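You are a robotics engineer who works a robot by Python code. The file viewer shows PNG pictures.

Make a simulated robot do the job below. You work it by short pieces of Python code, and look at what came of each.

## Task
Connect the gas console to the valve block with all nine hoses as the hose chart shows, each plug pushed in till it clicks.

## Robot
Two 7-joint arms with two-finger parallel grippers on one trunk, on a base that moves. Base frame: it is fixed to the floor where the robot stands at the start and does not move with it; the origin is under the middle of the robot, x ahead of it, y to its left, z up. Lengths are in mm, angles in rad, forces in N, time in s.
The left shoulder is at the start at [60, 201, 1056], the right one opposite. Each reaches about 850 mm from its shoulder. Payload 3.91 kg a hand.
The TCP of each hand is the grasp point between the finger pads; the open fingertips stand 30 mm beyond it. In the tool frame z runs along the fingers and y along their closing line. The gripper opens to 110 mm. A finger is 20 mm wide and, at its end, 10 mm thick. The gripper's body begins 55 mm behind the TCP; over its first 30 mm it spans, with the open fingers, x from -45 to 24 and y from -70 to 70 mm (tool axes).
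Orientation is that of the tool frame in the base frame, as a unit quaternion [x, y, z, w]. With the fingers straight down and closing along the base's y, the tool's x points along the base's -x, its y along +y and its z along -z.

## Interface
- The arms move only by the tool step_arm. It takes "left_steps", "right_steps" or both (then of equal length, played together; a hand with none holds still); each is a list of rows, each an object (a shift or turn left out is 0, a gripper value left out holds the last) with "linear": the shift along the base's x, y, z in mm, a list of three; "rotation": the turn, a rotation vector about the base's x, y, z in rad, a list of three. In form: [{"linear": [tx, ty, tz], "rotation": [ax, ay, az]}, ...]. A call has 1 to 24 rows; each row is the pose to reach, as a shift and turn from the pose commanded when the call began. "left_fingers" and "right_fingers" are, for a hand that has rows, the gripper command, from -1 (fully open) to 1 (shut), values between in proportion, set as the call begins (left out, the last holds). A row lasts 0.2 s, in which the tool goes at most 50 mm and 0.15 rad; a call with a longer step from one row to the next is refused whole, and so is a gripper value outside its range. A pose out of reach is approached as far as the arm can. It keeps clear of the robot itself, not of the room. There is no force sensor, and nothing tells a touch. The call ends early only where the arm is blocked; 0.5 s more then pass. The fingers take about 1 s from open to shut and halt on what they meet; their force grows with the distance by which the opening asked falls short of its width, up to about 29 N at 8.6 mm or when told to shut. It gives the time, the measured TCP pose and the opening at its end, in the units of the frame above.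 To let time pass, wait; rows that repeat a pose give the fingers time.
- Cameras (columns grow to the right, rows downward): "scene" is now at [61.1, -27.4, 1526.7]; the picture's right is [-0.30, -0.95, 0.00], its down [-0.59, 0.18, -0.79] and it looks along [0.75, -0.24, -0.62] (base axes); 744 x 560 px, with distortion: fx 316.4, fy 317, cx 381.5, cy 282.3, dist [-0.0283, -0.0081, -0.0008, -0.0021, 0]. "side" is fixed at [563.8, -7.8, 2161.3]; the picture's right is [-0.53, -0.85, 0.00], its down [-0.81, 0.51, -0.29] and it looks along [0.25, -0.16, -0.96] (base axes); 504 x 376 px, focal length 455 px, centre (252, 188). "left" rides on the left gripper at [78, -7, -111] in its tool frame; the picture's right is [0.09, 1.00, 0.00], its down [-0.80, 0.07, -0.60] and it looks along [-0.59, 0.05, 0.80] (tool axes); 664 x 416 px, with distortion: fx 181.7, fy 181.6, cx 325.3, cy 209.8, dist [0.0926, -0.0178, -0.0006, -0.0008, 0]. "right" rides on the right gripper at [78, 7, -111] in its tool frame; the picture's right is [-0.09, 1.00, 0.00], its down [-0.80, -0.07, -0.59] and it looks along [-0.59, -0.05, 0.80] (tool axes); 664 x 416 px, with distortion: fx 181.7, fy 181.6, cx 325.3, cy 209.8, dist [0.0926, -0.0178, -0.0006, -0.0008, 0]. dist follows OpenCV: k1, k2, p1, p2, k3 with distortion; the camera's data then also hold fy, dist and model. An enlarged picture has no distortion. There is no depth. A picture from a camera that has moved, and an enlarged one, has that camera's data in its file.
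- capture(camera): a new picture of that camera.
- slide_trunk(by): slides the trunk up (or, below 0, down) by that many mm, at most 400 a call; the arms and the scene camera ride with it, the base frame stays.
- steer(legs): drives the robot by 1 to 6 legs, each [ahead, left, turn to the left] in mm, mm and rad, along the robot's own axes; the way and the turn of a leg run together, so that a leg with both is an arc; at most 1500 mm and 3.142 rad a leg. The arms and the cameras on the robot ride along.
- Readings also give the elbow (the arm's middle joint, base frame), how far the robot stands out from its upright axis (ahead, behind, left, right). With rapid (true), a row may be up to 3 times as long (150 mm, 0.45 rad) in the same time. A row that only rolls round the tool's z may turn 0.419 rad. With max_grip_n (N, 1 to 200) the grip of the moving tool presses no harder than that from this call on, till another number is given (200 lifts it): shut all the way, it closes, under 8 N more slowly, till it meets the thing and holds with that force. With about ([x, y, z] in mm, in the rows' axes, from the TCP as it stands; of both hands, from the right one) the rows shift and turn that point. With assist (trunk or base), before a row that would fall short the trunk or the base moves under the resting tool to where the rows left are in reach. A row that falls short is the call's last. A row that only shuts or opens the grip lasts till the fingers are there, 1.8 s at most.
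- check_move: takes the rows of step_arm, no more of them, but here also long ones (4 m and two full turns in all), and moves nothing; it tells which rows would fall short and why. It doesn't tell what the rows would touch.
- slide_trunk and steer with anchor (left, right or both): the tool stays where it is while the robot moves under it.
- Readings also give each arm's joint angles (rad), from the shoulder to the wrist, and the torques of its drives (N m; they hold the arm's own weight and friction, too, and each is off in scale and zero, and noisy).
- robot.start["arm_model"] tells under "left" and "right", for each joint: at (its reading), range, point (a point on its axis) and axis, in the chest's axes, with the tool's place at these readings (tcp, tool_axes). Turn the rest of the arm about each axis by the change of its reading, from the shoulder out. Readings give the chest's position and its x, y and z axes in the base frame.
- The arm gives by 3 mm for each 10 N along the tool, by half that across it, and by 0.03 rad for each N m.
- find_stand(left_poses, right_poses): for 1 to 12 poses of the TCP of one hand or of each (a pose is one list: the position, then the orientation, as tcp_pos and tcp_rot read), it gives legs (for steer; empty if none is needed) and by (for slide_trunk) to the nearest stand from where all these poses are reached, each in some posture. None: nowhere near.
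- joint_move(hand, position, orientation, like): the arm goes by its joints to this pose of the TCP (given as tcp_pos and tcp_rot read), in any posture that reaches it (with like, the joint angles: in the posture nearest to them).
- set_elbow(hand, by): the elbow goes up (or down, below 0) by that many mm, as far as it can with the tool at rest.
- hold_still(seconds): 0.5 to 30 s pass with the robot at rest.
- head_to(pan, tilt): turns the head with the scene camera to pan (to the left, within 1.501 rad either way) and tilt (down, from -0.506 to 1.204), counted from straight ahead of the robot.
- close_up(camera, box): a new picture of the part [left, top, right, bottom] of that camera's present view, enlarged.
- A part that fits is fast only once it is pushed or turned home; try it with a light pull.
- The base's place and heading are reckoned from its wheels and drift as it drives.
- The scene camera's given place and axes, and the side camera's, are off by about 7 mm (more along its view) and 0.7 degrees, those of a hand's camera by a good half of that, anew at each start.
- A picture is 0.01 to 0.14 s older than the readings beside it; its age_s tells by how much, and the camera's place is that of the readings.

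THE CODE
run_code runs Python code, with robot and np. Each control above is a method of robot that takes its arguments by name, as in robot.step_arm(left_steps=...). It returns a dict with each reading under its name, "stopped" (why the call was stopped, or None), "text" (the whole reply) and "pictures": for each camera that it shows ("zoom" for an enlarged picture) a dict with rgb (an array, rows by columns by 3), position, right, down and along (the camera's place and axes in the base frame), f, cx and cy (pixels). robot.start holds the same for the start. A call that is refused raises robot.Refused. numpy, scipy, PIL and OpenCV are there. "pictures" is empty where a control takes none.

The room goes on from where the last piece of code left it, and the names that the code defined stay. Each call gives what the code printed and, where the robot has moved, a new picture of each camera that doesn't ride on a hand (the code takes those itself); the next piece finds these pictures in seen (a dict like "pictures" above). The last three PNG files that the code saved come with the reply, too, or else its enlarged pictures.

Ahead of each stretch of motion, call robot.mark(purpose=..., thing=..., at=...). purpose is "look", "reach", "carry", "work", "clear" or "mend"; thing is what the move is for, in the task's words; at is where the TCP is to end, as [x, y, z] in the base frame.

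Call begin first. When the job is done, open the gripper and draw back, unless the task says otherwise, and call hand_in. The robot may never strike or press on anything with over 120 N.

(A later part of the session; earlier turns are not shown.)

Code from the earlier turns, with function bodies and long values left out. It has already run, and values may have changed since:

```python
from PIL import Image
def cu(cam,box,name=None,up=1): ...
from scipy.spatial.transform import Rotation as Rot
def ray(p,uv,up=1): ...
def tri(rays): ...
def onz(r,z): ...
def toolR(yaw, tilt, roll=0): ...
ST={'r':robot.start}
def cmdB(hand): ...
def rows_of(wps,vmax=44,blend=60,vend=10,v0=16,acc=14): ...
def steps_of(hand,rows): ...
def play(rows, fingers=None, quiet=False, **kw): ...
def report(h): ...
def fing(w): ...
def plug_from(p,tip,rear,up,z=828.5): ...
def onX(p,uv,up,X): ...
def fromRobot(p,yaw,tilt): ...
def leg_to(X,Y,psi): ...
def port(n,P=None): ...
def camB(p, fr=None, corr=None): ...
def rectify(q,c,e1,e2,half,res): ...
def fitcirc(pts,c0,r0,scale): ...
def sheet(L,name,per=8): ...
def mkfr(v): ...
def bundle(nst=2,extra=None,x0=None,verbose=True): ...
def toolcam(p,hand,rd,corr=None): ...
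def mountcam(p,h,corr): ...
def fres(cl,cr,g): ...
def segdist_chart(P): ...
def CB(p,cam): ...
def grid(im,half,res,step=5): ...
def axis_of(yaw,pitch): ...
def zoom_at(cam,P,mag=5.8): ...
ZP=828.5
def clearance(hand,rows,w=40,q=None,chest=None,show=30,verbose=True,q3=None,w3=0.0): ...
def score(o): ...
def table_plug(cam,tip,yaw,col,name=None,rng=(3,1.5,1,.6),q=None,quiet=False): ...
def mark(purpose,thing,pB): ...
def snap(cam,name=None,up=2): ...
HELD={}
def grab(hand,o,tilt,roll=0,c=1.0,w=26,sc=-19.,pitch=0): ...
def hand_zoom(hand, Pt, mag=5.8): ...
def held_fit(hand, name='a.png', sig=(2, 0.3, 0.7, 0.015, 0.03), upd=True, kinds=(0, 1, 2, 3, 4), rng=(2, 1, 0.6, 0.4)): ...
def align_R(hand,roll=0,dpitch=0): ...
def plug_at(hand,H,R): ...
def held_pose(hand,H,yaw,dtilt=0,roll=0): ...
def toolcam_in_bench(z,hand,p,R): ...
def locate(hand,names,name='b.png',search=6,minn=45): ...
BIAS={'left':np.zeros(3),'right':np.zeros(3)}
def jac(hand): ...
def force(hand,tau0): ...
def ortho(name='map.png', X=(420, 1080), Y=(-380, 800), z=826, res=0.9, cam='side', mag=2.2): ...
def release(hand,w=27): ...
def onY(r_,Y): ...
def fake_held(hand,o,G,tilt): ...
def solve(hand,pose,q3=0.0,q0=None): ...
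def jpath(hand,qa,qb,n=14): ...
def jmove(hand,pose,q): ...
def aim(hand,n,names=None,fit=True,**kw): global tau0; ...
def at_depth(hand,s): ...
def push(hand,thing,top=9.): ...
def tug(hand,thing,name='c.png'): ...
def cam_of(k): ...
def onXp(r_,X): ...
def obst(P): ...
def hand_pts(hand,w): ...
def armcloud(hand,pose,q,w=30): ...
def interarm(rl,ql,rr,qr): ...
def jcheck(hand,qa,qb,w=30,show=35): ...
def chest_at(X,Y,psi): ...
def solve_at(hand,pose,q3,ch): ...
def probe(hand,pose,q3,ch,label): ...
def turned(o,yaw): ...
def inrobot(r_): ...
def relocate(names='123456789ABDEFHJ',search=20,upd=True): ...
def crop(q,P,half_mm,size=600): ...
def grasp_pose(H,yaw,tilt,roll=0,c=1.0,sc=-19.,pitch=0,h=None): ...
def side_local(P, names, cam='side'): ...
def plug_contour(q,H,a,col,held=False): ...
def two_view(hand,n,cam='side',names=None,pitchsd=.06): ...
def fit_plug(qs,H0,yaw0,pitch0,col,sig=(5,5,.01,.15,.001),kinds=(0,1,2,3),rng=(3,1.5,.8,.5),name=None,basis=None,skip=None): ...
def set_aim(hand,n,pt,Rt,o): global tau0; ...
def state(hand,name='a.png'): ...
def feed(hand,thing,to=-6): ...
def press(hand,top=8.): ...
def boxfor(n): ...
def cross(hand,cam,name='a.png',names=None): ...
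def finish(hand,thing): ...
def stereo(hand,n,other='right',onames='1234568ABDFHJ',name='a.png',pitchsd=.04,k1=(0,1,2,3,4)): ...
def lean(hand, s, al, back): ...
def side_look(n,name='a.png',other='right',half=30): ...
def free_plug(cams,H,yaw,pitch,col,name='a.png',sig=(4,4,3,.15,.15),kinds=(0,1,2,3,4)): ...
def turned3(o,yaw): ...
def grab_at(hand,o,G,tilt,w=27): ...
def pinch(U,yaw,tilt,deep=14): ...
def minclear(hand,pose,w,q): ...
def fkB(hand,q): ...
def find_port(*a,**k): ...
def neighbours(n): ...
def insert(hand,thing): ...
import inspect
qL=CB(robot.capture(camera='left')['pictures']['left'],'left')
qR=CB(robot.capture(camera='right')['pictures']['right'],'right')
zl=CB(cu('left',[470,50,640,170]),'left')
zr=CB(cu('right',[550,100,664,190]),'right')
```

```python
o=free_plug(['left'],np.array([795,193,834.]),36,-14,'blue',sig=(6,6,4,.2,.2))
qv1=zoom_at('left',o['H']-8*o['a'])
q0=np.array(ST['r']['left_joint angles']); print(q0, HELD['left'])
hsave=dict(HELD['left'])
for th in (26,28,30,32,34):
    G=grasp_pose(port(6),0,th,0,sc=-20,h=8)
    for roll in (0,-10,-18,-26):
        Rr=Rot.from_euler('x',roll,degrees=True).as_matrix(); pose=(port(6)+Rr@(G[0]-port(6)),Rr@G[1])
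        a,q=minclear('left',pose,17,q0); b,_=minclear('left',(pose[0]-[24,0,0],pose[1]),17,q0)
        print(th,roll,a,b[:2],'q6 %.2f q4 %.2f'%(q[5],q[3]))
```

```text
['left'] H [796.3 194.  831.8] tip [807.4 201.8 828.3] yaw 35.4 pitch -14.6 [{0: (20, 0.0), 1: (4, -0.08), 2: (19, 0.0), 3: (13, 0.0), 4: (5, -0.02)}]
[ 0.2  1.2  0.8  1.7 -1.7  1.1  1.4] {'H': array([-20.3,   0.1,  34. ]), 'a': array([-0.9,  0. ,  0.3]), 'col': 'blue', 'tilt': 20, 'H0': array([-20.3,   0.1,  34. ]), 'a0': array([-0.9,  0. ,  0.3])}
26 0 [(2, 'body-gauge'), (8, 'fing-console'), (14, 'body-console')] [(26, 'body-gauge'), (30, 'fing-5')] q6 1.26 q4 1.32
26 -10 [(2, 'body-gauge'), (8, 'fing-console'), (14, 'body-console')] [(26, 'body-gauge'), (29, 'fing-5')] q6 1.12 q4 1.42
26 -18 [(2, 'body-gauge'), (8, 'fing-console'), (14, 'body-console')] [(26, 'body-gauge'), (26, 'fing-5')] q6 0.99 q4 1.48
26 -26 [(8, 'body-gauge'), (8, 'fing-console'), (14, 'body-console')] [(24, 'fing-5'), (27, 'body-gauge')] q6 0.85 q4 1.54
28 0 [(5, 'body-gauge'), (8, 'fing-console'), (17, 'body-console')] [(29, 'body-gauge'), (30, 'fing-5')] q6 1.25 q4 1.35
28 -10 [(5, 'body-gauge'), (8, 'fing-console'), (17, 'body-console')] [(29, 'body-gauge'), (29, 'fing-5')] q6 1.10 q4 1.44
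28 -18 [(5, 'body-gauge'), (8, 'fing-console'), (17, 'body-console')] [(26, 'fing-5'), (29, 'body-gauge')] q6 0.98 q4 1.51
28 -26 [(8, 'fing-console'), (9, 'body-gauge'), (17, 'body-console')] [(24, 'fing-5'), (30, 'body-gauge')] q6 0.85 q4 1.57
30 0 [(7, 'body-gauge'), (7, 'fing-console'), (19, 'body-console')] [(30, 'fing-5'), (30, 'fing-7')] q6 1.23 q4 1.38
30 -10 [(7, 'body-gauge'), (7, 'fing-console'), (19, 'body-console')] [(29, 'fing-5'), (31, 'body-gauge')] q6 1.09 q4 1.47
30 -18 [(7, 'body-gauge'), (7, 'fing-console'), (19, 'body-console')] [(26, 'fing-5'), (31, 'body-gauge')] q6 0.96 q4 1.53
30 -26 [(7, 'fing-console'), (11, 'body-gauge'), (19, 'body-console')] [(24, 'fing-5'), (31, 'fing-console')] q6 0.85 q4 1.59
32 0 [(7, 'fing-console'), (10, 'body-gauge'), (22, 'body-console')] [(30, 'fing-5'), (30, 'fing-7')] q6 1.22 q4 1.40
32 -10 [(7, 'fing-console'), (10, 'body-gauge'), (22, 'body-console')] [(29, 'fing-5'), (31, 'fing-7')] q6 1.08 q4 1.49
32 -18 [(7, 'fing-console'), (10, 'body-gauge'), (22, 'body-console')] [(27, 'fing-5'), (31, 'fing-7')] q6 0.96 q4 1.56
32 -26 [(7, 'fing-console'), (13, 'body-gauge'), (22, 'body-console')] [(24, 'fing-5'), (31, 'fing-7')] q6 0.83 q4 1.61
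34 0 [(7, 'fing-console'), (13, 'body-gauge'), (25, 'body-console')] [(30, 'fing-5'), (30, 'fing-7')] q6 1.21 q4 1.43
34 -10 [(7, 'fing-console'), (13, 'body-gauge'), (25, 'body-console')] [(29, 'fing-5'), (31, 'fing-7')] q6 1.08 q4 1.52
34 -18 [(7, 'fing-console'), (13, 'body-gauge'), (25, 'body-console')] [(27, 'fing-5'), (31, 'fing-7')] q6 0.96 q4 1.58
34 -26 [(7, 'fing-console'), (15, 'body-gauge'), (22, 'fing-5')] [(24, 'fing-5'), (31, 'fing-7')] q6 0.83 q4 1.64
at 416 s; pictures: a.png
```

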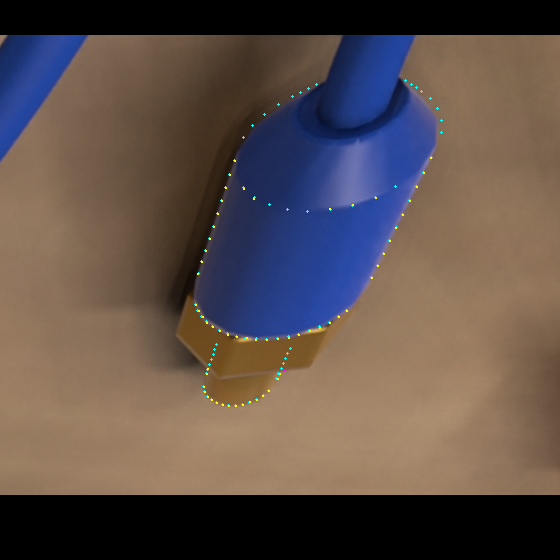

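```python
G=grasp_pose(o['H'],o['yaw'],32,-8,sc=-20,pitch=o['pitch'],h=8.0)
print('G',G[0],G[1][:,2], 'tips',[(G[0]+G[1]@np.array([x,y,30.])).round(1) for x in (-10,10) for y in (-23,23)])
c=cmdB('left'); c=(c[0]+[2.5,0,0],c[1])
PG=(G[0]-45*G[1][:,2],G[1])
wps=[c,(c[0]-45*c[1][:,2],c[1]),(np.array([812,54,1010.]),toolR(0,14)),(np.array([812,75,1055.]),toolR(6,11)),(np.array([795,185,1055.]),toolR(26,12,-6)),(G[0]-110*G[1][:,2]+[12,12,0],G[1]),PG]
rows=rows_of(wps,vmax=44,blend=45,vend=8,v0=10,acc=10)
qs=clearance('left',rows,27)
for p,R in rows: print(p.round(0),end=' ')
```

```text
G [774.4 182.3 861.5] [ 0.3  0.1 -0.9] tips [array([805. , 172.6, 839.2]), array([777.3, 208.8, 833. ]), array([790.3, 160.4, 833.3]), array([762.6, 196.6, 827.1])]
14 rows; {'fing-valve': (12, 0), 'fing-C': (26, 0), 'fing-E': (25, 0), 'fing-D': (4, 0), 'body-chart': (30, 9), 'wrist-chart': (4, 11), 'cam-chart': (2, 9), 'cam-gusset': (25, 13), 'fore-chart': (-7, 13)} | q_end [ 0.52  1.05  0.82  2.02 -1.82  1.06  2.12] elbow [ 612.4  420.5 1252.6] min|q6| 1.06 max dq 0.24
[828.  52. 913.] [822.  52. 930.] [816.  52. 958.] [813.  54. 995.] [ 812.   65. 1034.] [ 809.   95. 1055.] [ 803.  133. 1055.] [ 796.  167. 1051.] [ 780.  184. 1025.] [763. 185. 988.] [755. 184. 954.] [757. 181. 928.] [759. 180. 911.] [760. 179. 904.]
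at 416 s; pictures: none, as the robot has not moved
```

```python
for th in (26,28,30,32):
    for roll in (-8,-14,-20):
        G=grasp_pose(o['H'],o['yaw'],th,roll,sc=-20,pitch=o['pitch'],h=8.0)
        tips=np.array([G[0]+G[1]@np.array([x,y,30.]) for x in (-10,10) for y in (-23,23)])
        a,q=minclear('left',G,27,qs[-1]); b,_=minclear('left',(G[0]-40*G[1][:,2],G[1]),27,qs[-1])
        print(th,roll,a,b[:2],'zmin %.1f'%tips[:,2].min(),np.round(q,2))
```

```text
26 -8 [(0, 'fore-chart'), (25, 'cam-gusset'), (43, 'body-valve')] [(10, 'fore-chart'), (27, 'cam-gusset')] zmin 827.7 [ 0.6  1.1  0.8  1.9 -1.8  1.   2. ]
26 -14 [(-8, 'fore-chart'), (16, 'cam-gusset'), (48, 'body-valve')] [(-5, 'fore-chart'), (14, 'cam-gusset')] zmin 825.5 [ 0.6  1.1  0.8  1.9 -1.9  0.9  2. ]
26 -20 [(-12, 'fore-chart'), (6, 'cam-gusset'), (47, 'wrist-chart')] [(-21, 'fore-chart'), (3, 'cam-gusset')] zmin 823.5 [ 0.7  1.1  0.8  2.  -2.   0.8  2.1]
28 -8 [(-5, 'fore-chart'), (24, 'cam-gusset'), (45, 'body-valve')] [(5, 'fore-chart'), (26, 'cam-gusset')] zmin 827.5 [ 0.6  1.1  0.8  1.9 -1.8  1.   2. ]
28 -14 [(-14, 'fore-chart'), (16, 'cam-gusset'), (47, 'fore-gusset')] [(-10, 'fore-chart'), (14, 'cam-gusset')] zmin 825.3 [ 0.6  1.1  0.8  2.  -1.9  0.9  2.1]
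28 -20 [(-17, 'fore-chart'), (6, 'cam-gusset'), (45, 'fore-gusset')] [(-27, 'fore-chart'), (2, 'cam-gusset')] zmin 823.3 [ 0.7  1.2  0.8  2.  -2.   0.8  2.2]
30 -8 [(-9, 'fore-chart'), (24, 'cam-gusset'), (46, 'fore-gusset')] [(-1, 'fore-chart'), (25, 'wrist-chart')] zmin 827.3 [ 0.5  1.1  0.8  1.9 -1.9  1.   2.1]
30 -14 [(-19, 'fore-chart'), (15, 'cam-gusset'), (40, 'fore-gusset')] [(-16, 'fore-chart'), (13, 'cam-gusset')] zmin 825.1 [ 0.6  1.1  0.8  2.  -2.   0.9  2.2]
30 -20 [(-22, 'fore-chart'), (5, 'cam-gusset'), (38, 'fore-gusset')] [(-33, 'fore-chart'), (2, 'cam-gusset')] zmin 823.1 [ 0.7  1.2  0.8  2.  -2.1  0.9  2.2]
32 -8 [(-13, 'fore-chart'), (24, 'cam-gusset'), (39, 'fore-gusset')] [(-7, 'fore-chart'), (21, 'wrist-chart')] zmin 827.1 [ 0.5  1.1  0.8  1.9 -1.9  1.   2.1]
32 -14 [(-24, 'fore-chart'), (15, 'cam-gusset'), (33, 'fore-gusset')] [(-23, 'fore-chart'), (13, 'cam-gusset')] zmin 824.9 [ 0.6  1.2  0.8  2.  -2.   1.   2.2]
32 -20 [(-27, 'fore-chart'), (5, 'cam-gusset'), (30, 'fore-gusset')] [(-39, 'fore-chart'), (2, 'cam-gusset')] zmin 823.0 [ 0.7  1.2  0.8  2.  -2.1  0.9  2.3]
at 416 s; pictures: none, as the robot has not moved
```

```python
for th in (26,28,30,32):
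    for roll in (0,6,12):
        G=grasp_pose(o['H'],o['yaw'],th,roll,sc=-20,pitch=o['pitch'],h=8.0)
        tips=np.array([G[0]+G[1]@np.array([x,y,30.]) for x in (-10,10) for y in (-23,23)])
        a,q=minclear('left',G,27,qs[-1]); b,_=minclear('left',(G[0]-40*G[1][:,2],G[1]),27,qs[-1])
        print(th,roll,a,b[:2],'zmin %.1f'%tips[:,2].min(),np.round(q,2))
```

```text
26 0 [(12, 'fore-chart'), (35, 'cam-gusset'), (36, 'body-C')] [(26, 'fore-chart'), (42, 'cam-gusset')] zmin 830.7 [ 0.5  1.2  0.8  1.8 -1.7  1.1  1.9]
26 6 [(20, 'fore-chart'), (27, 'body-C'), (34, 'body-valve')] [(37, 'fore-chart'), (43, 'body-valve')] zmin 828.4 [ 0.4  1.2  0.8  1.8 -1.6  1.2  1.8]
26 12 [(18, 'body-C'), (28, 'fore-chart'), (31, 'body-valve')] [(35, 'body-valve'), (40, 'body-3')] zmin 826.2 [ 0.3  1.2  0.7  1.7 -1.6  1.3  1.8]
28 0 [(9, 'fore-chart'), (34, 'cam-gusset'), (36, 'body-C')] [(22, 'fore-chart'), (41, 'cam-gusset')] zmin 830.5 [ 0.5  1.2  0.8  1.8 -1.7  1.1  1.9]
28 6 [(18, 'fore-chart'), (27, 'body-C'), (36, 'body-valve')] [(32, 'fore-chart'), (46, 'body-valve')] zmin 828.2 [ 0.4  1.2  0.7  1.8 -1.7  1.2  1.9]
28 12 [(19, 'body-C'), (26, 'fore-chart'), (33, 'body-valve')] [(38, 'body-valve'), (42, 'fing-C')] zmin 826.0 [ 0.3  1.2  0.7  1.7 -1.6  1.3  1.8]
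30 0 [(5, 'fore-chart'), (33, 'cam-gusset'), (36, 'body-C')] [(16, 'fore-chart'), (37, 'wrist-chart')] zmin 830.3 [ 0.5  1.2  0.8  1.9 -1.8  1.1  2. ]
30 6 [(14, 'fore-chart'), (28, 'body-C'), (38, 'body-valve')] [(27, 'fore-chart'), (47, 'wrist-chart')] zmin 828.0 [ 0.4  1.2  0.7  1.8 -1.7  1.2  1.9]
30 12 [(20, 'body-C'), (23, 'fore-chart'), (35, 'body-valve')] [(37, 'fore-chart'), (41, 'body-valve')] zmin 825.8 [ 0.3  1.2  0.7  1.7 -1.6  1.3  1.8]
32 0 [(2, 'fore-chart'), (33, 'cam-gusset'), (37, 'body-C')] [(10, 'fore-chart'), (33, 'wrist-chart')] zmin 830.1 [ 0.4  1.2  0.7  1.9 -1.8  1.1  2. ]
32 6 [(12, 'fore-chart'), (28, 'body-C'), (39, 'cam-gusset')] [(21, 'fore-chart'), (43, 'wrist-chart')] zmin 827.8 [ 0.4  1.2  0.7  1.8 -1.7  1.2  1.9]
32 12 [(20, 'body-C'), (20, 'fore-chart'), (37, 'body-valve')] [(30, 'fore-chart'), (43, 'fing-C')] zmin 825.6 [ 0.3  1.2  0.7  1.8 -1.7  1.2  1.9]
at 416 s; pictures: none, as the robot has not moved
```

```python
TH,RO=31,11
G=grasp_pose(o['H'],o['yaw'],TH,RO,sc=-20,pitch=o['pitch'],h=8.0)
print('G',G[0],G[1][:,2].round(2).tolist())
PG=(G[0]-42*G[1][:,2]+[0,4,0],G[1])
wps=[c,(c[0]-45*c[1][:,2],c[1]),(np.array([818,54,1000.]),toolR(0,13)),(np.array([826,70,1052.]),toolR(5,9)),(np.array([815,190,1052.]),toolR(26,10,4)),(G[0]-100*G[1][:,2]+[14,22,0],toolR(33,14,8)),PG]
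rows=rows_of(wps,vmax=44,blend=45,vend=8,v0=10,acc=10)
qs=clearance('left',rows,27)
for p,R in rows: print(p.round(0),end=' ')
```

```text
G [778.9 176.2 861.4] [0.14, 0.3, -0.94]
14 rows; {'fing-valve': (12, 0), 'fing-C': (26, 0), 'fing-E': (25, 0), 'fing-D': (4, 0), 'body-gauge': (26, 5), 'cam-chart': (24, 9)} | q_end [ 0.3   1.13  0.74  1.79 -1.58  1.3   1.85] elbow [ 650.4  360.6 1248.7] min|q6| 1.09 max dq 0.15
[828.  52. 913.] [822.  52. 930.] [817.  52. 956.] [818.  55. 992.] [ 823.   64. 1031.] [ 824.   93. 1052.] [ 820.  132. 1052.] [ 815.  168. 1048.] [ 802.  182. 1018.] [789. 174. 982.] [779. 169. 949.] [776. 168. 924.] [774. 168. 908.] [773. 168. 901.]
at 416 s; pictures: none, as the robot has not moved
```

```python
mark('clear','blue plug in port D',c[0]-45*c[1][:,2])
release('left',27)
PG=(G[0]-42*G[1][:,2]+[0,10,0],G[1])
wps=[cmdB('left'),(c[0]-45*c[1][:,2],c[1]),(np.array([818,54,1000.]),toolR(0,13)),(np.array([826,70,1052.]),toolR(5,9)),(np.array([815,205,1052.]),toolR(26,10,4)),(G[0]-100*G[1][:,2]+[16,42,0],toolR(33,14,8)),PG]
rows=rows_of(wps,vmax=44,blend=45,vend=8,v0=10,acc=10)
qs=clearance('left',rows,27)
mark('reach','other plug of the blue hose D-6',PG[0])
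r=play({'left':rows})
snap('left','b.png')
o2=free_plug(['left'],o['H'],o['yaw'],o['pitch'],'blue',sig=(4,4,3,.15,.15))
```

```text
14 rows; {'fing-valve': (12, 0), 'fing-C': (26, 0), 'fing-E': (25, 0), 'fing-3': (30, 4), 'fing-D': (4, 0), 'body-gauge': (26, 5), 'cam-chart': (26, 9)} | q_end [ 0.32  1.12  0.75  1.8  -1.58  1.3   1.84] elbow [ 647.4  365.8 1248.3] min|q6| 1.09 max dq 0.15
left t 420.9 tcpB [774.1 175.  901.4] err [1.  1.4 0.4] roterr(mrad) [ 1.7  4.2 -4.7] w 26.5 q [ 0.3   1.11  0.72  1.8  -1.57  1.28  1.84] elbowB [ 647.2  364.4 1256.1] chest z 1144.8
['left'] H [794.6 196.3 831.8] tip [805.7 204.1 828.3] yaw 34.8 pitch -14.6 [{0: (20, -0.01), 1: (1, 0.42), 2: (19, 0.01), 3: (13, 0.0), 4: (6, 0.02)}]
at 421 s; pictures: scene, side, b.png, a.png
```

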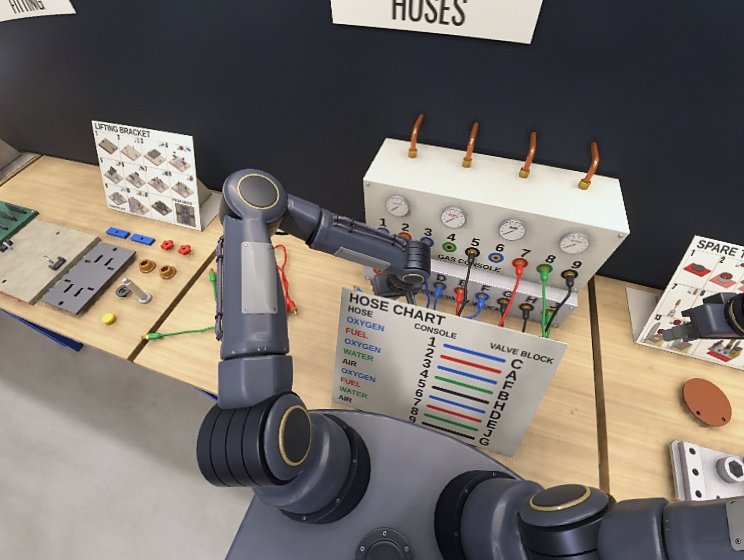

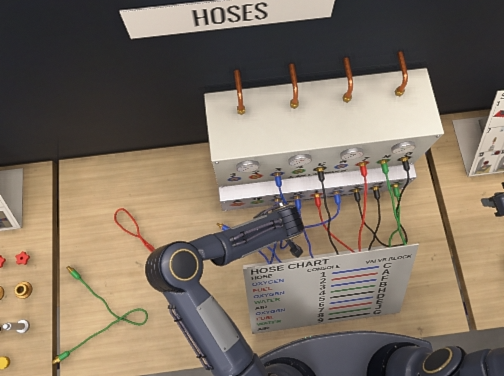

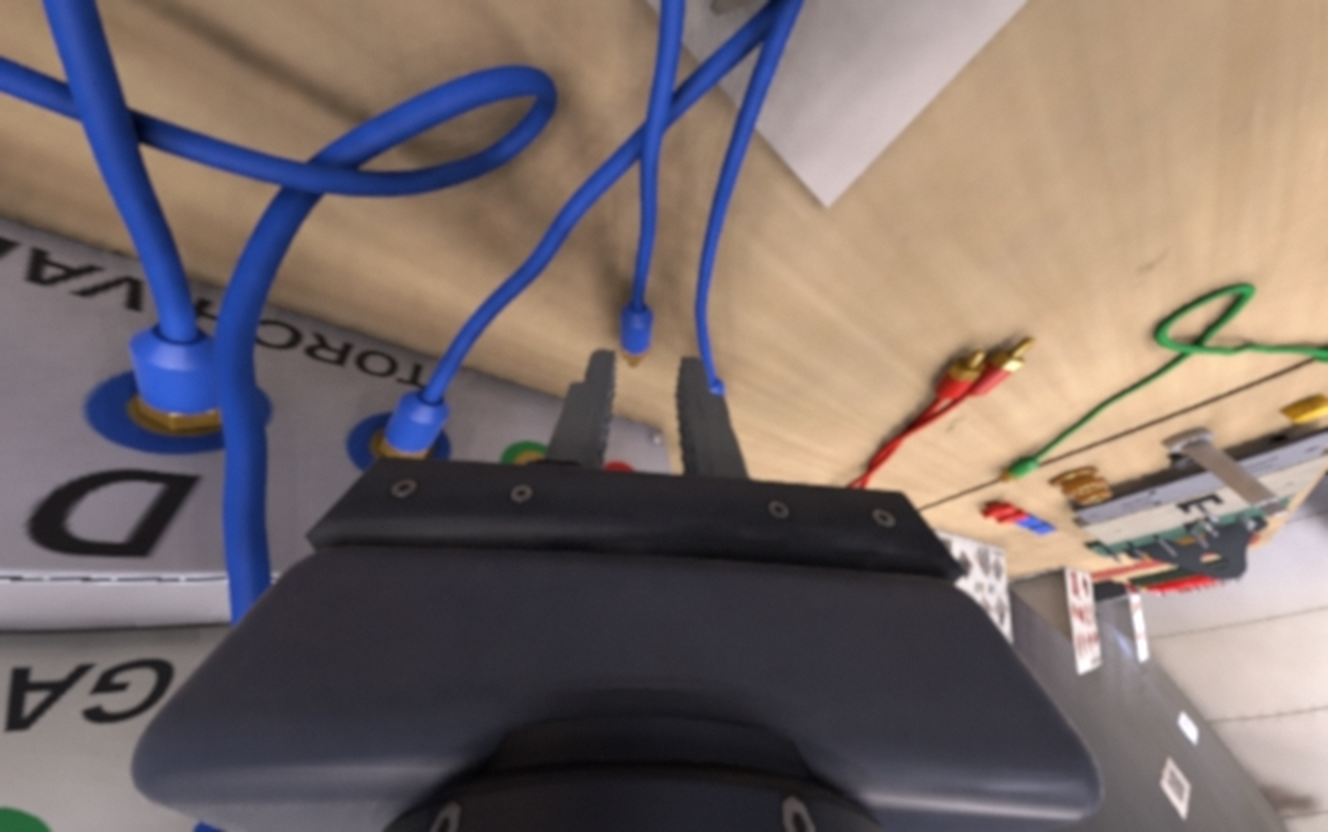

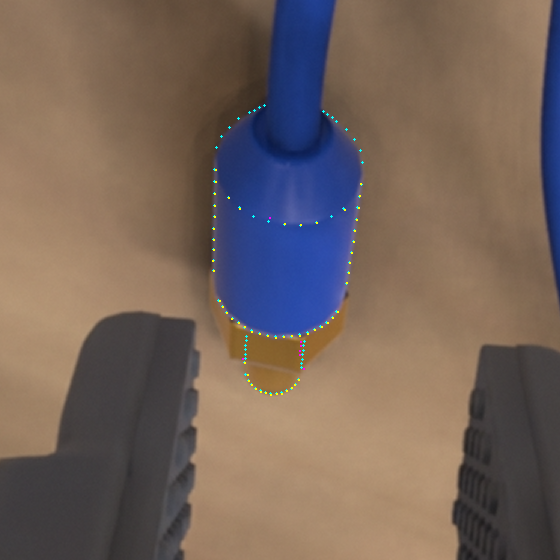

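```python
G=grasp_pose(o2['H']+[0,0,-1],o2['yaw'],TH,RO,sc=-20,pitch=o2['pitch'],h=8.0)
tips=np.array([G[0]+G[1]@np.array([x,y,30.]) for x in (-10,10) for y in (-23,23)]); print(tips[:,2].min(), minclear('left',G,27,np.array(ST['r']['left_joint angles']))[0])
mark('reach','other plug of the blue hose D-6',G[0])
ok=grab_at('left',o2,G,TH); print(ok)
of=held_fit('left','a.png',sig=(2,.3,.7,.015,.05)); snap('left','b.png');snap('right','c.png')
```

```text
825.0607260058434 [(19, 'fore-chart'), (22, 'body-C'), (39, 'body-valve')]
down err [ 0.2  0.2 -0.5]
left t 422.9 tcpB [776.7 178.3 859.9] err [-0.3 -0.5 -0.5] roterr(mrad) [ 3.5  7.3 -2.3] w 15.8 q [ 0.31  1.19  0.67  1.77 -1.64  1.24  1.86] elbowB [ 658.7  361.7 1228.6] chest z 1144.8
True
held: dH [ 4.  -0.3 -1.3] dtip [ 4.  -0.3 -1.1] yaw -0.0 pitch 0.8 [{0: (10, 0.2), 1: (0, 0.3), 2: (19, 0.01), 3: (12, 0.0), 4: (7, -0.0)}]
at 423 s; pictures: scene, side, a.png, b.png, c.png
```

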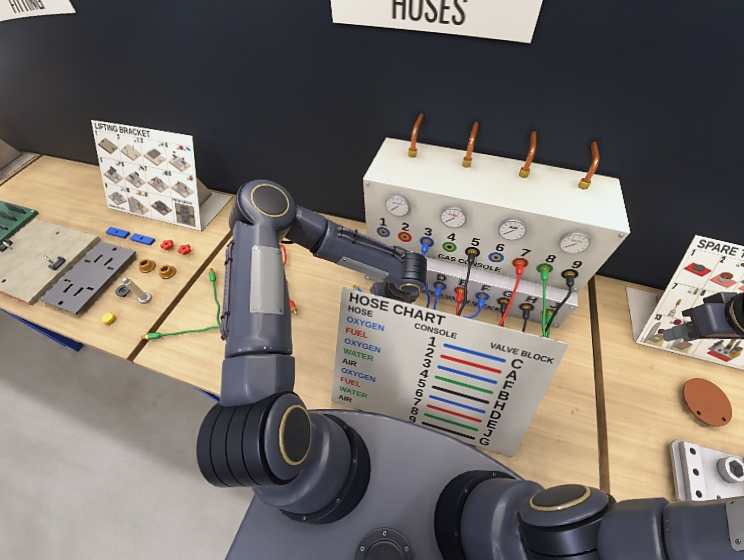

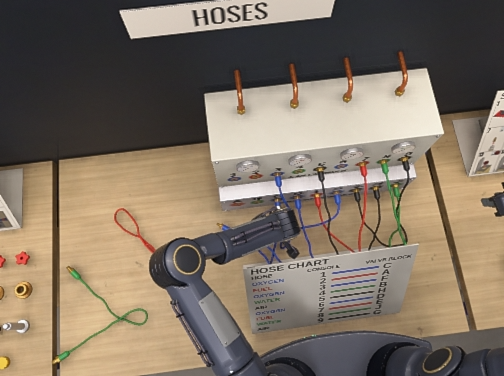

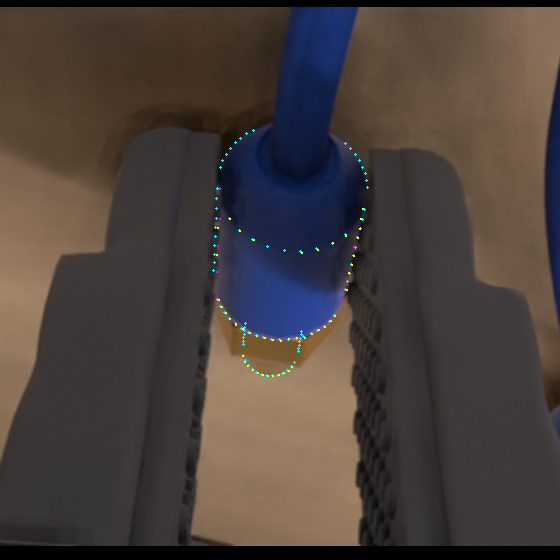

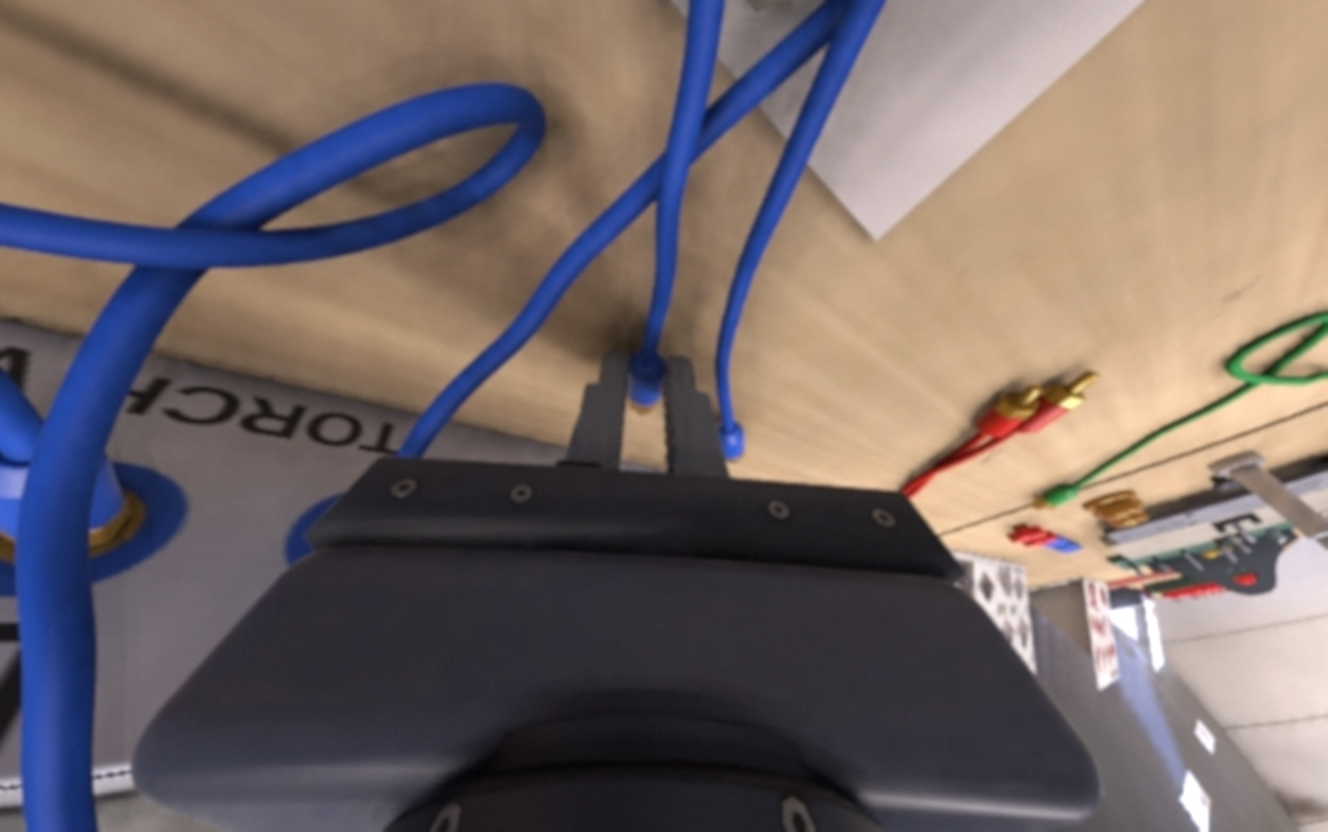

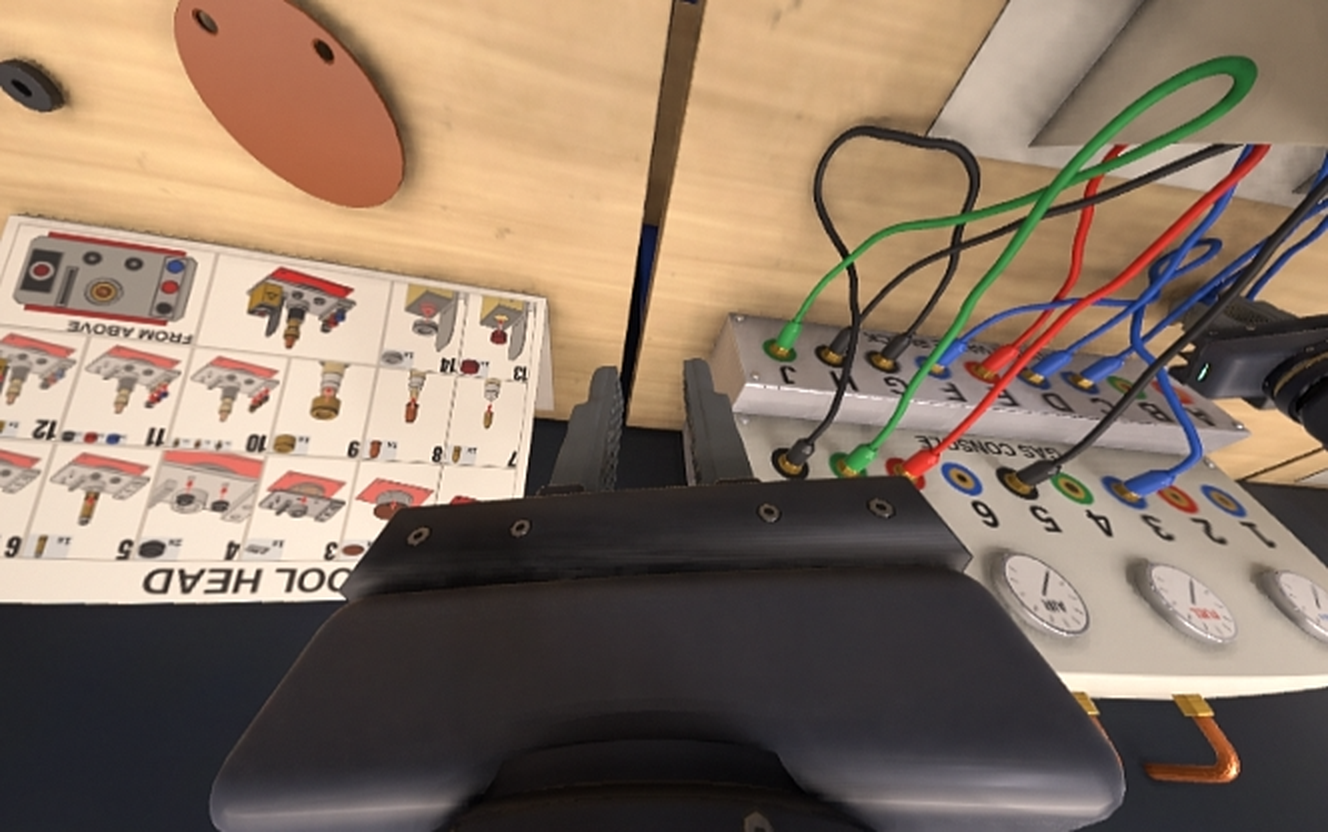

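```python
c=cmdB('left'); Rr=align_R('left',0); PI=plug_at('left',port(6)-[24,0,0]-BIAS['left']*0-np.array([-1.5,.3,1.2]),Rr)
wps=[c,held_pose('left',(806,204,880),33,-16,9),held_pose('left',(830,200,985),20,-18,4),held_pose('left',(846,170,1040),5,-17),held_pose('left',(850,60,1040),0,-15),held_pose('left',(852,-45,1038),0,-12),held_pose('left',(860,-64,1005),0,-3),PI]
rows=rows_of(wps,vmax=36,blend=40,vend=5,v0=8,acc=8)
qs=clearance('left',rows,17)
for p,R in rows: print((p+R@HELD['left']['H']).round(0),end=' ')
```

```text
18 rows; {'fing-table': (14, 0), 'body-C': (28, 0), 'cam-chart': (21, 15), 'fore-chart': (23, 0)} | q_end [-0.14  1.19  0.86  1.48 -1.67  1.22  1.51] elbow [ 670.5  228.3 1277.4] min|q6| 1.22 max dq 0.15
[799. 199. 837.] [801. 201. 853.] [806. 203. 876.] [812. 203. 906.] [820. 202. 941.] [828. 198. 976.] [ 836.  189. 1005.] [ 842.  174. 1027.] [ 847.  140. 1039.] [ 848.  104. 1040.] [ 850.   67. 1040.] [ 851.   31. 1039.] [ 851.   -5. 1039.] [ 853.  -40. 1034.] [ 857.  -57. 1018.] [ 863.  -64. 1004.] [873. -64. 996.] [878. -64. 993.]
at 423 s; pictures: none, as the robot has not moved
```

```python
mark('carry','blue plug to port 6',PI[0])
r=play({'left':rows})
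of=held_fit('left','a.png',sig=(2,.3,.7,.015,.05)); snap('left','b.png');snap('right','c.png')
```

```text
left t 427.0 tcpB [ 844.4  -63.3 1014.5] err [ 1.5  0.9 -2.3] roterr(mrad) [ 3.6  3.  -0.1] w 15.8 q [-0.15  1.18  0.84  1.48 -1.66  1.22  1.51] elbowB [ 668.   228.4 1279.8] chest z 1143.0
held: dH [ 2.9 -0.4 -0.7] dtip [ 2.9 -0.3 -0.4] yaw 0.3 pitch 1.2 [{0: (12, 0.05), 1: (0, -0.06), 2: (19, -0.0), 3: (12, -0.01), 4: (6, 0.06)}]
at 427 s; pictures: scene, side, a.png, b.png, c.png
```

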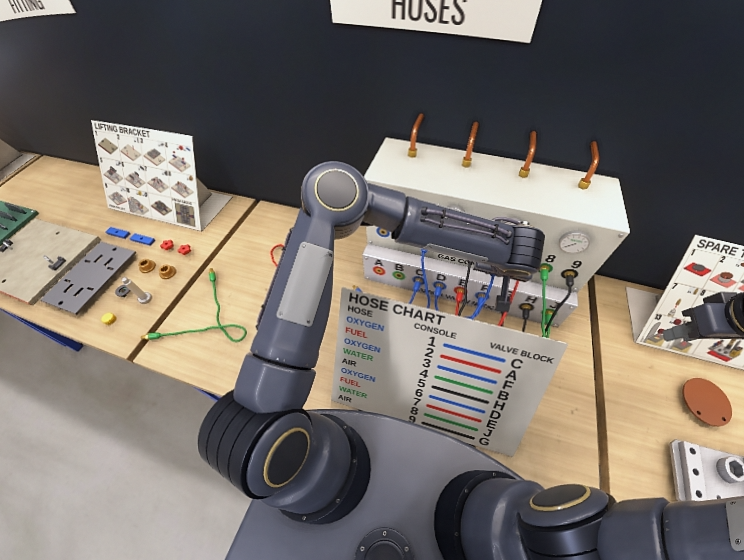

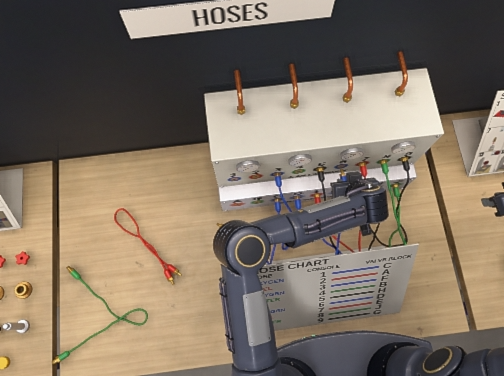

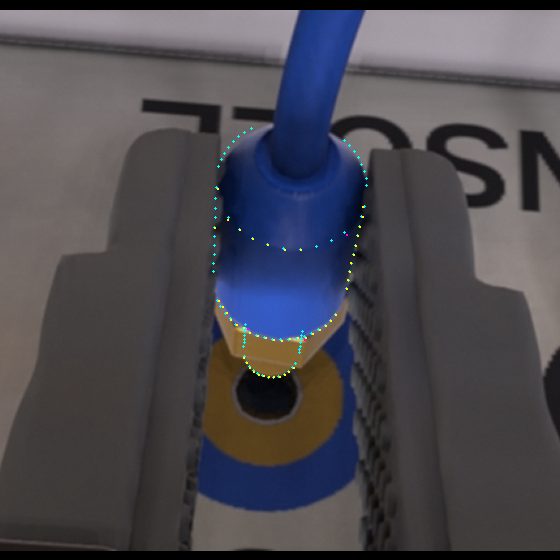

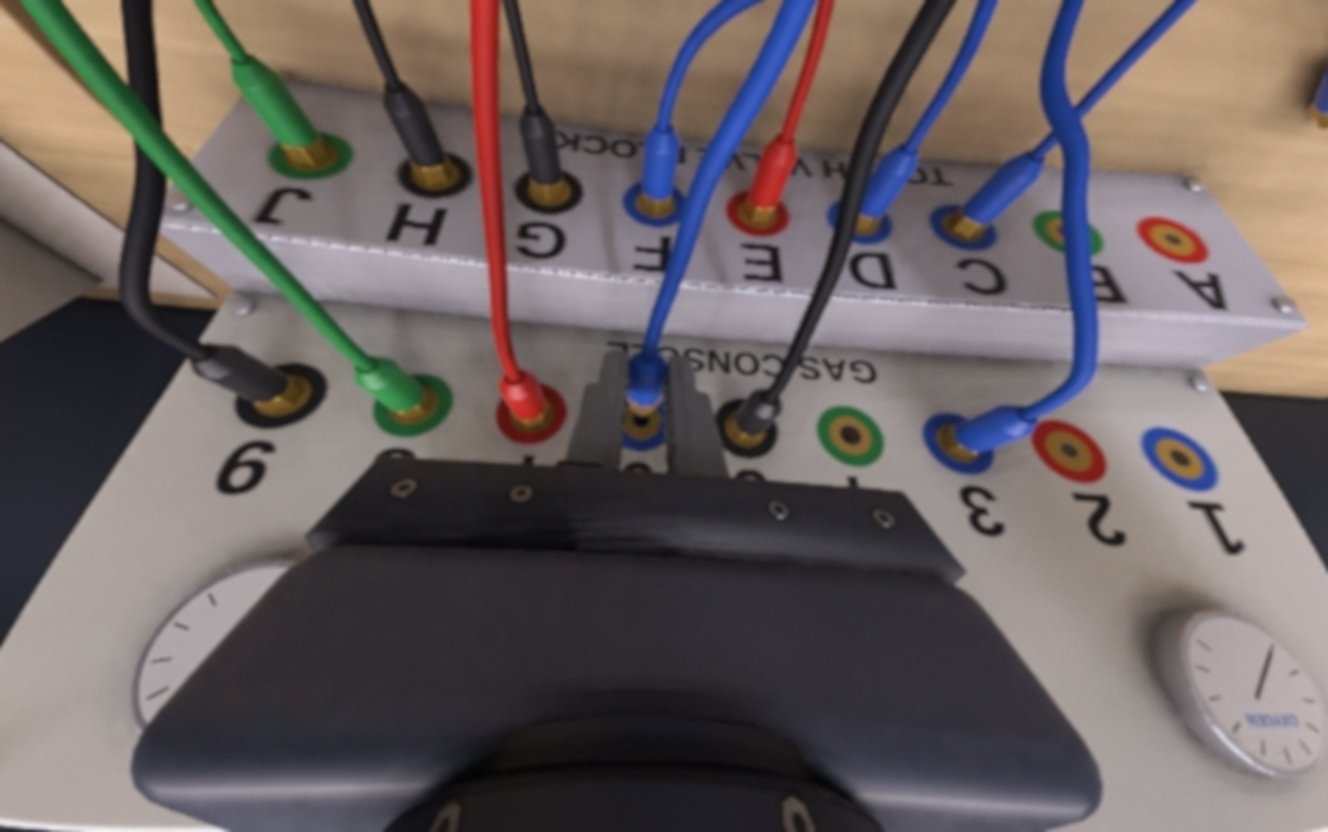

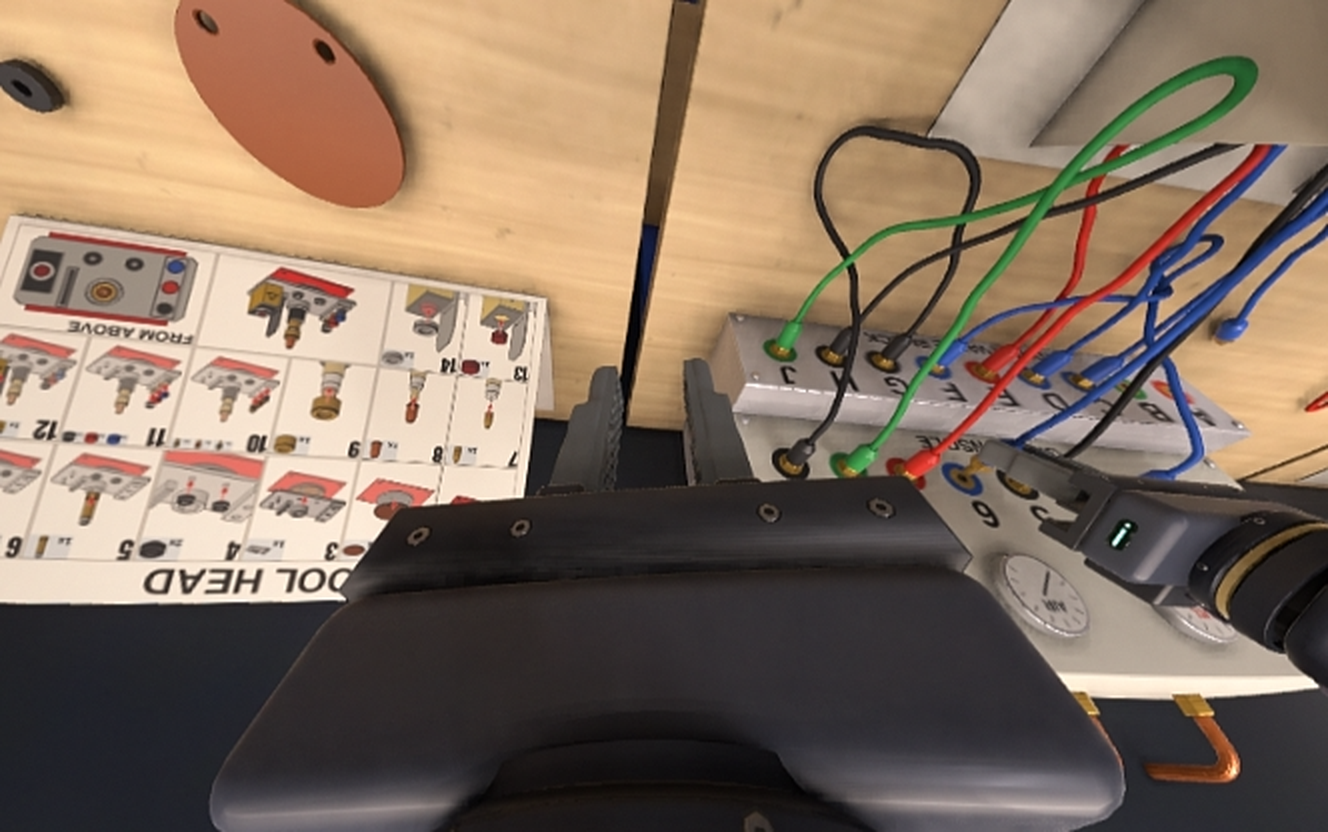

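```python
pt,Rt,os_=stereo('left',6,onames='1246AB')
print(os_['H']+14*os_['a']-port(6))
```

```text
locate [('2', 143, 0.3), ('4', 144, 0.3), ('6', 80, 1.9), ('B', 82, 0.3), ('C', 111, 0.3), ('D', 71, 0.5), ('E', 107, 0.5), ('F', 104, 0.3), ('G', 113, 0.2), ('H', 112, 0.7), ('J', 111, 0.1), ('3', 111, 0.1), ('5', 105, 0.3), ('7', 101, 0.4), ('8', 107, 0.3), ('9', 111, 0.2)] true-cmd [-1.1  0.2 -0.3  5.4  3.3 -0.3] sd [0.1 0.1 0.1 0.4 1.  0.5]
locate [('6', 134, 0.1), ('A', 88, 0.1), ('B', 73, 0.1)] true-cmd [-1.2 -0.8 -0.6 -4.4  0.6 -0.3] sd [2.4 1.8 1.4 1.6 5.5 3.3]
own ring shift px [ 0.1 -0.1] 133
before [-10.7  -0.1  -0.9] stereo: tip [-7.  -0.  -2.6] yaw 0.1 pitch 0.6 [{0: (11, 0.07), 1: (1, 0.15), 2: (19, -0.01), 3: (12, -0.02), 4: (8, 0.05)}, {0: (3, -0.15), 3: (11, 0.04)}]
[-7.  -0.  -2.6]
at 427 s; pictures: a.png
```

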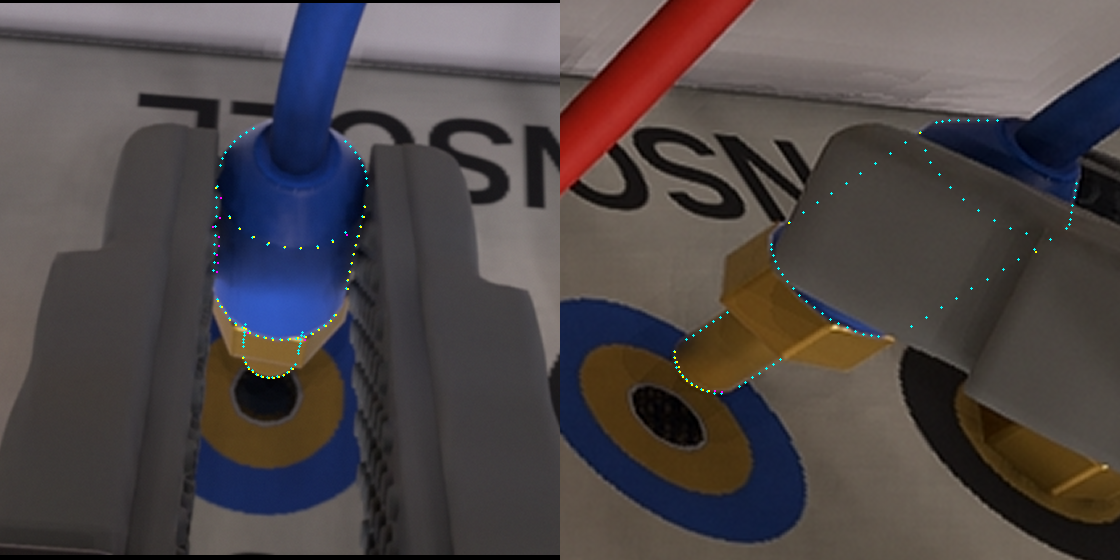

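```python
set_aim('left',6,pt,Rt,os_)
print(minclear('left',at_depth('left',0),17,np.array(ST['r']['left_joint angles']))[0])
ok=insert('left','blue plug into port 6'); print(ok)
```

```text
[(12, 'body-gauge'), (12, 'fing-console'), (24, 'body-console')]
locate [('2', 139, 0.5), ('4', 144, 0.5), ('B', 89, 0.8), ('C', 115, 0.2), ('D', 83, 0.3), ('E', 111, 0.3), ('F', 101, 0.2), ('G', 113, 0.1), ('H', 111, 0.6), ('J', 114, 0.1), ('3', 111, 0.1), ('5', 110, 0.2), ('7', 101, 0.4), ('8', 107, 0.4), ('9', 112, 0.3)] true-cmd [-4.5  0.2  0.3  5.   8.1  2.5] sd [0.1 0.1 0.1 0.4 0.9 0.5]
H-port [-9.6 -0.   0.6] slip [-0.3 -0.1  0. ] pitch -0.7 depth -8.50 [{2: (19, -0.01), 4: (8, -0.02)}] F [ 4.7 -1.   0.5] lag 3.2
locate [('2', 135, 0.4), ('4', 144, 0.4), ('3', 112, 0.3), ('5', 110, 0.5), ('7', 104, 0.4), ('8', 110, 0.3), ('9', 112, 0.4)] true-cmd [-9.2  0.1 -0.1  7.9 -0.   2.3] sd [0.1 0.1 0.1 0.4 6.  0.6]
H-port [ 0.  -0.   0.4] slip [ 0.1 -0.   0.1] pitch 0.3 depth 0.76 [{2: (19, -0.03), 4: (7, 0.01)}] F [17.3 -2.8  1.6] lag 8.1
err [5.8 0.4 0. ]
locate [('2', 136, 0.4), ('4', 144, 0.4), ('B', 119, 0.3), ('C', 113, 0.3), ('D', 93, 0.2), ('E', 108, 0.2), ('F', 98, 0.2), ('G', 114, 0.2), ('H', 102, 0.5), ('J', 109, 0.1), ('3', 113, 0.1), ('5', 109, 0.1), ('7', 99, 0.2), ('8', 102, 0.5), ('9', 115, 0.3)] true-cmd [ 2.3  0.2 -0.2  4.1  0.6  1.4] sd [0.1 0.1 0.1 0.3 0.8 0.4]
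H-port [0.  0.  0.3] slip [ 0.  -0.   0.1] pitch 0.2 depth 0.49 [{2: (19, -0.02), 4: (8, 0.01)}] F [-6.7 -0.2 -0.1] lag -3.4
HOLDS
True
at 430 s; pictures: scene, side, a.png, b.png, c.png
```

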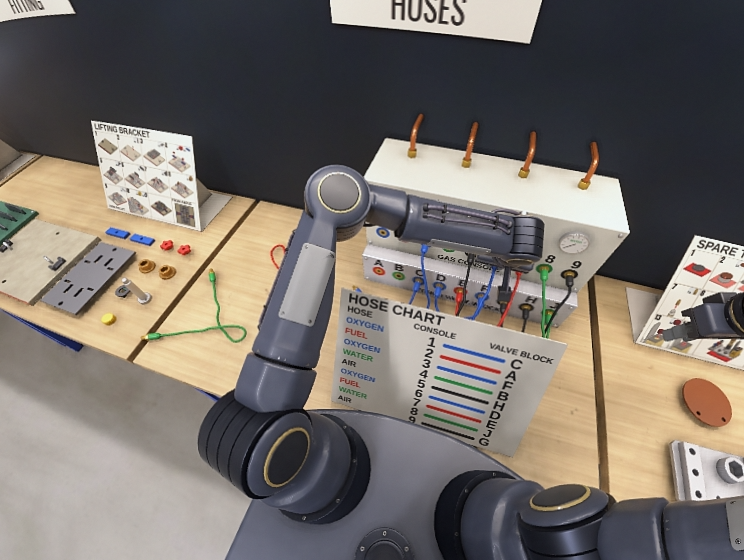

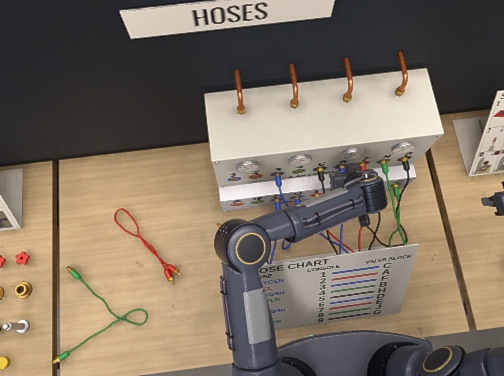

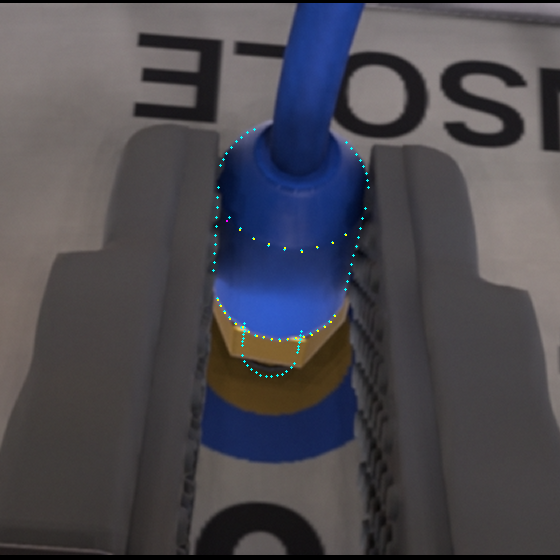

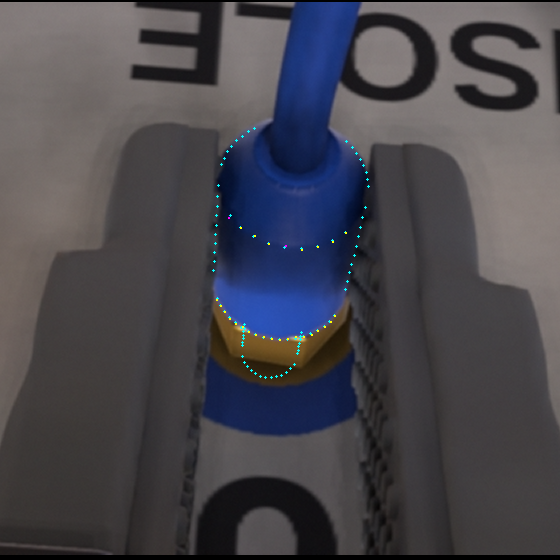

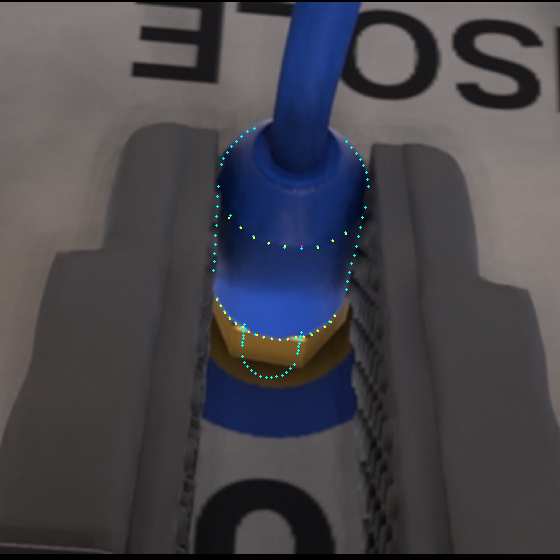

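```python
ortho('a.png',X=(420,1000),Y=(150,850),res=0.7,mag=3)
ortho('b.png',X=(420,900),Y=(330,850),res=0.6,mag=4,cam='scene')
print(HELD['left'])
```

```text
{'H': array([-19.7,  -0. ,  40.2]), 'a': array([-0.9,  0. ,  0.5]), 'col': 'blue', 'tilt': 31, 'H0': array([-19.7,  -0. ,  40.2]), 'a0': array([-0.9,  0. ,  0.5])}
at 430 s; pictures: a.png, b.png
```

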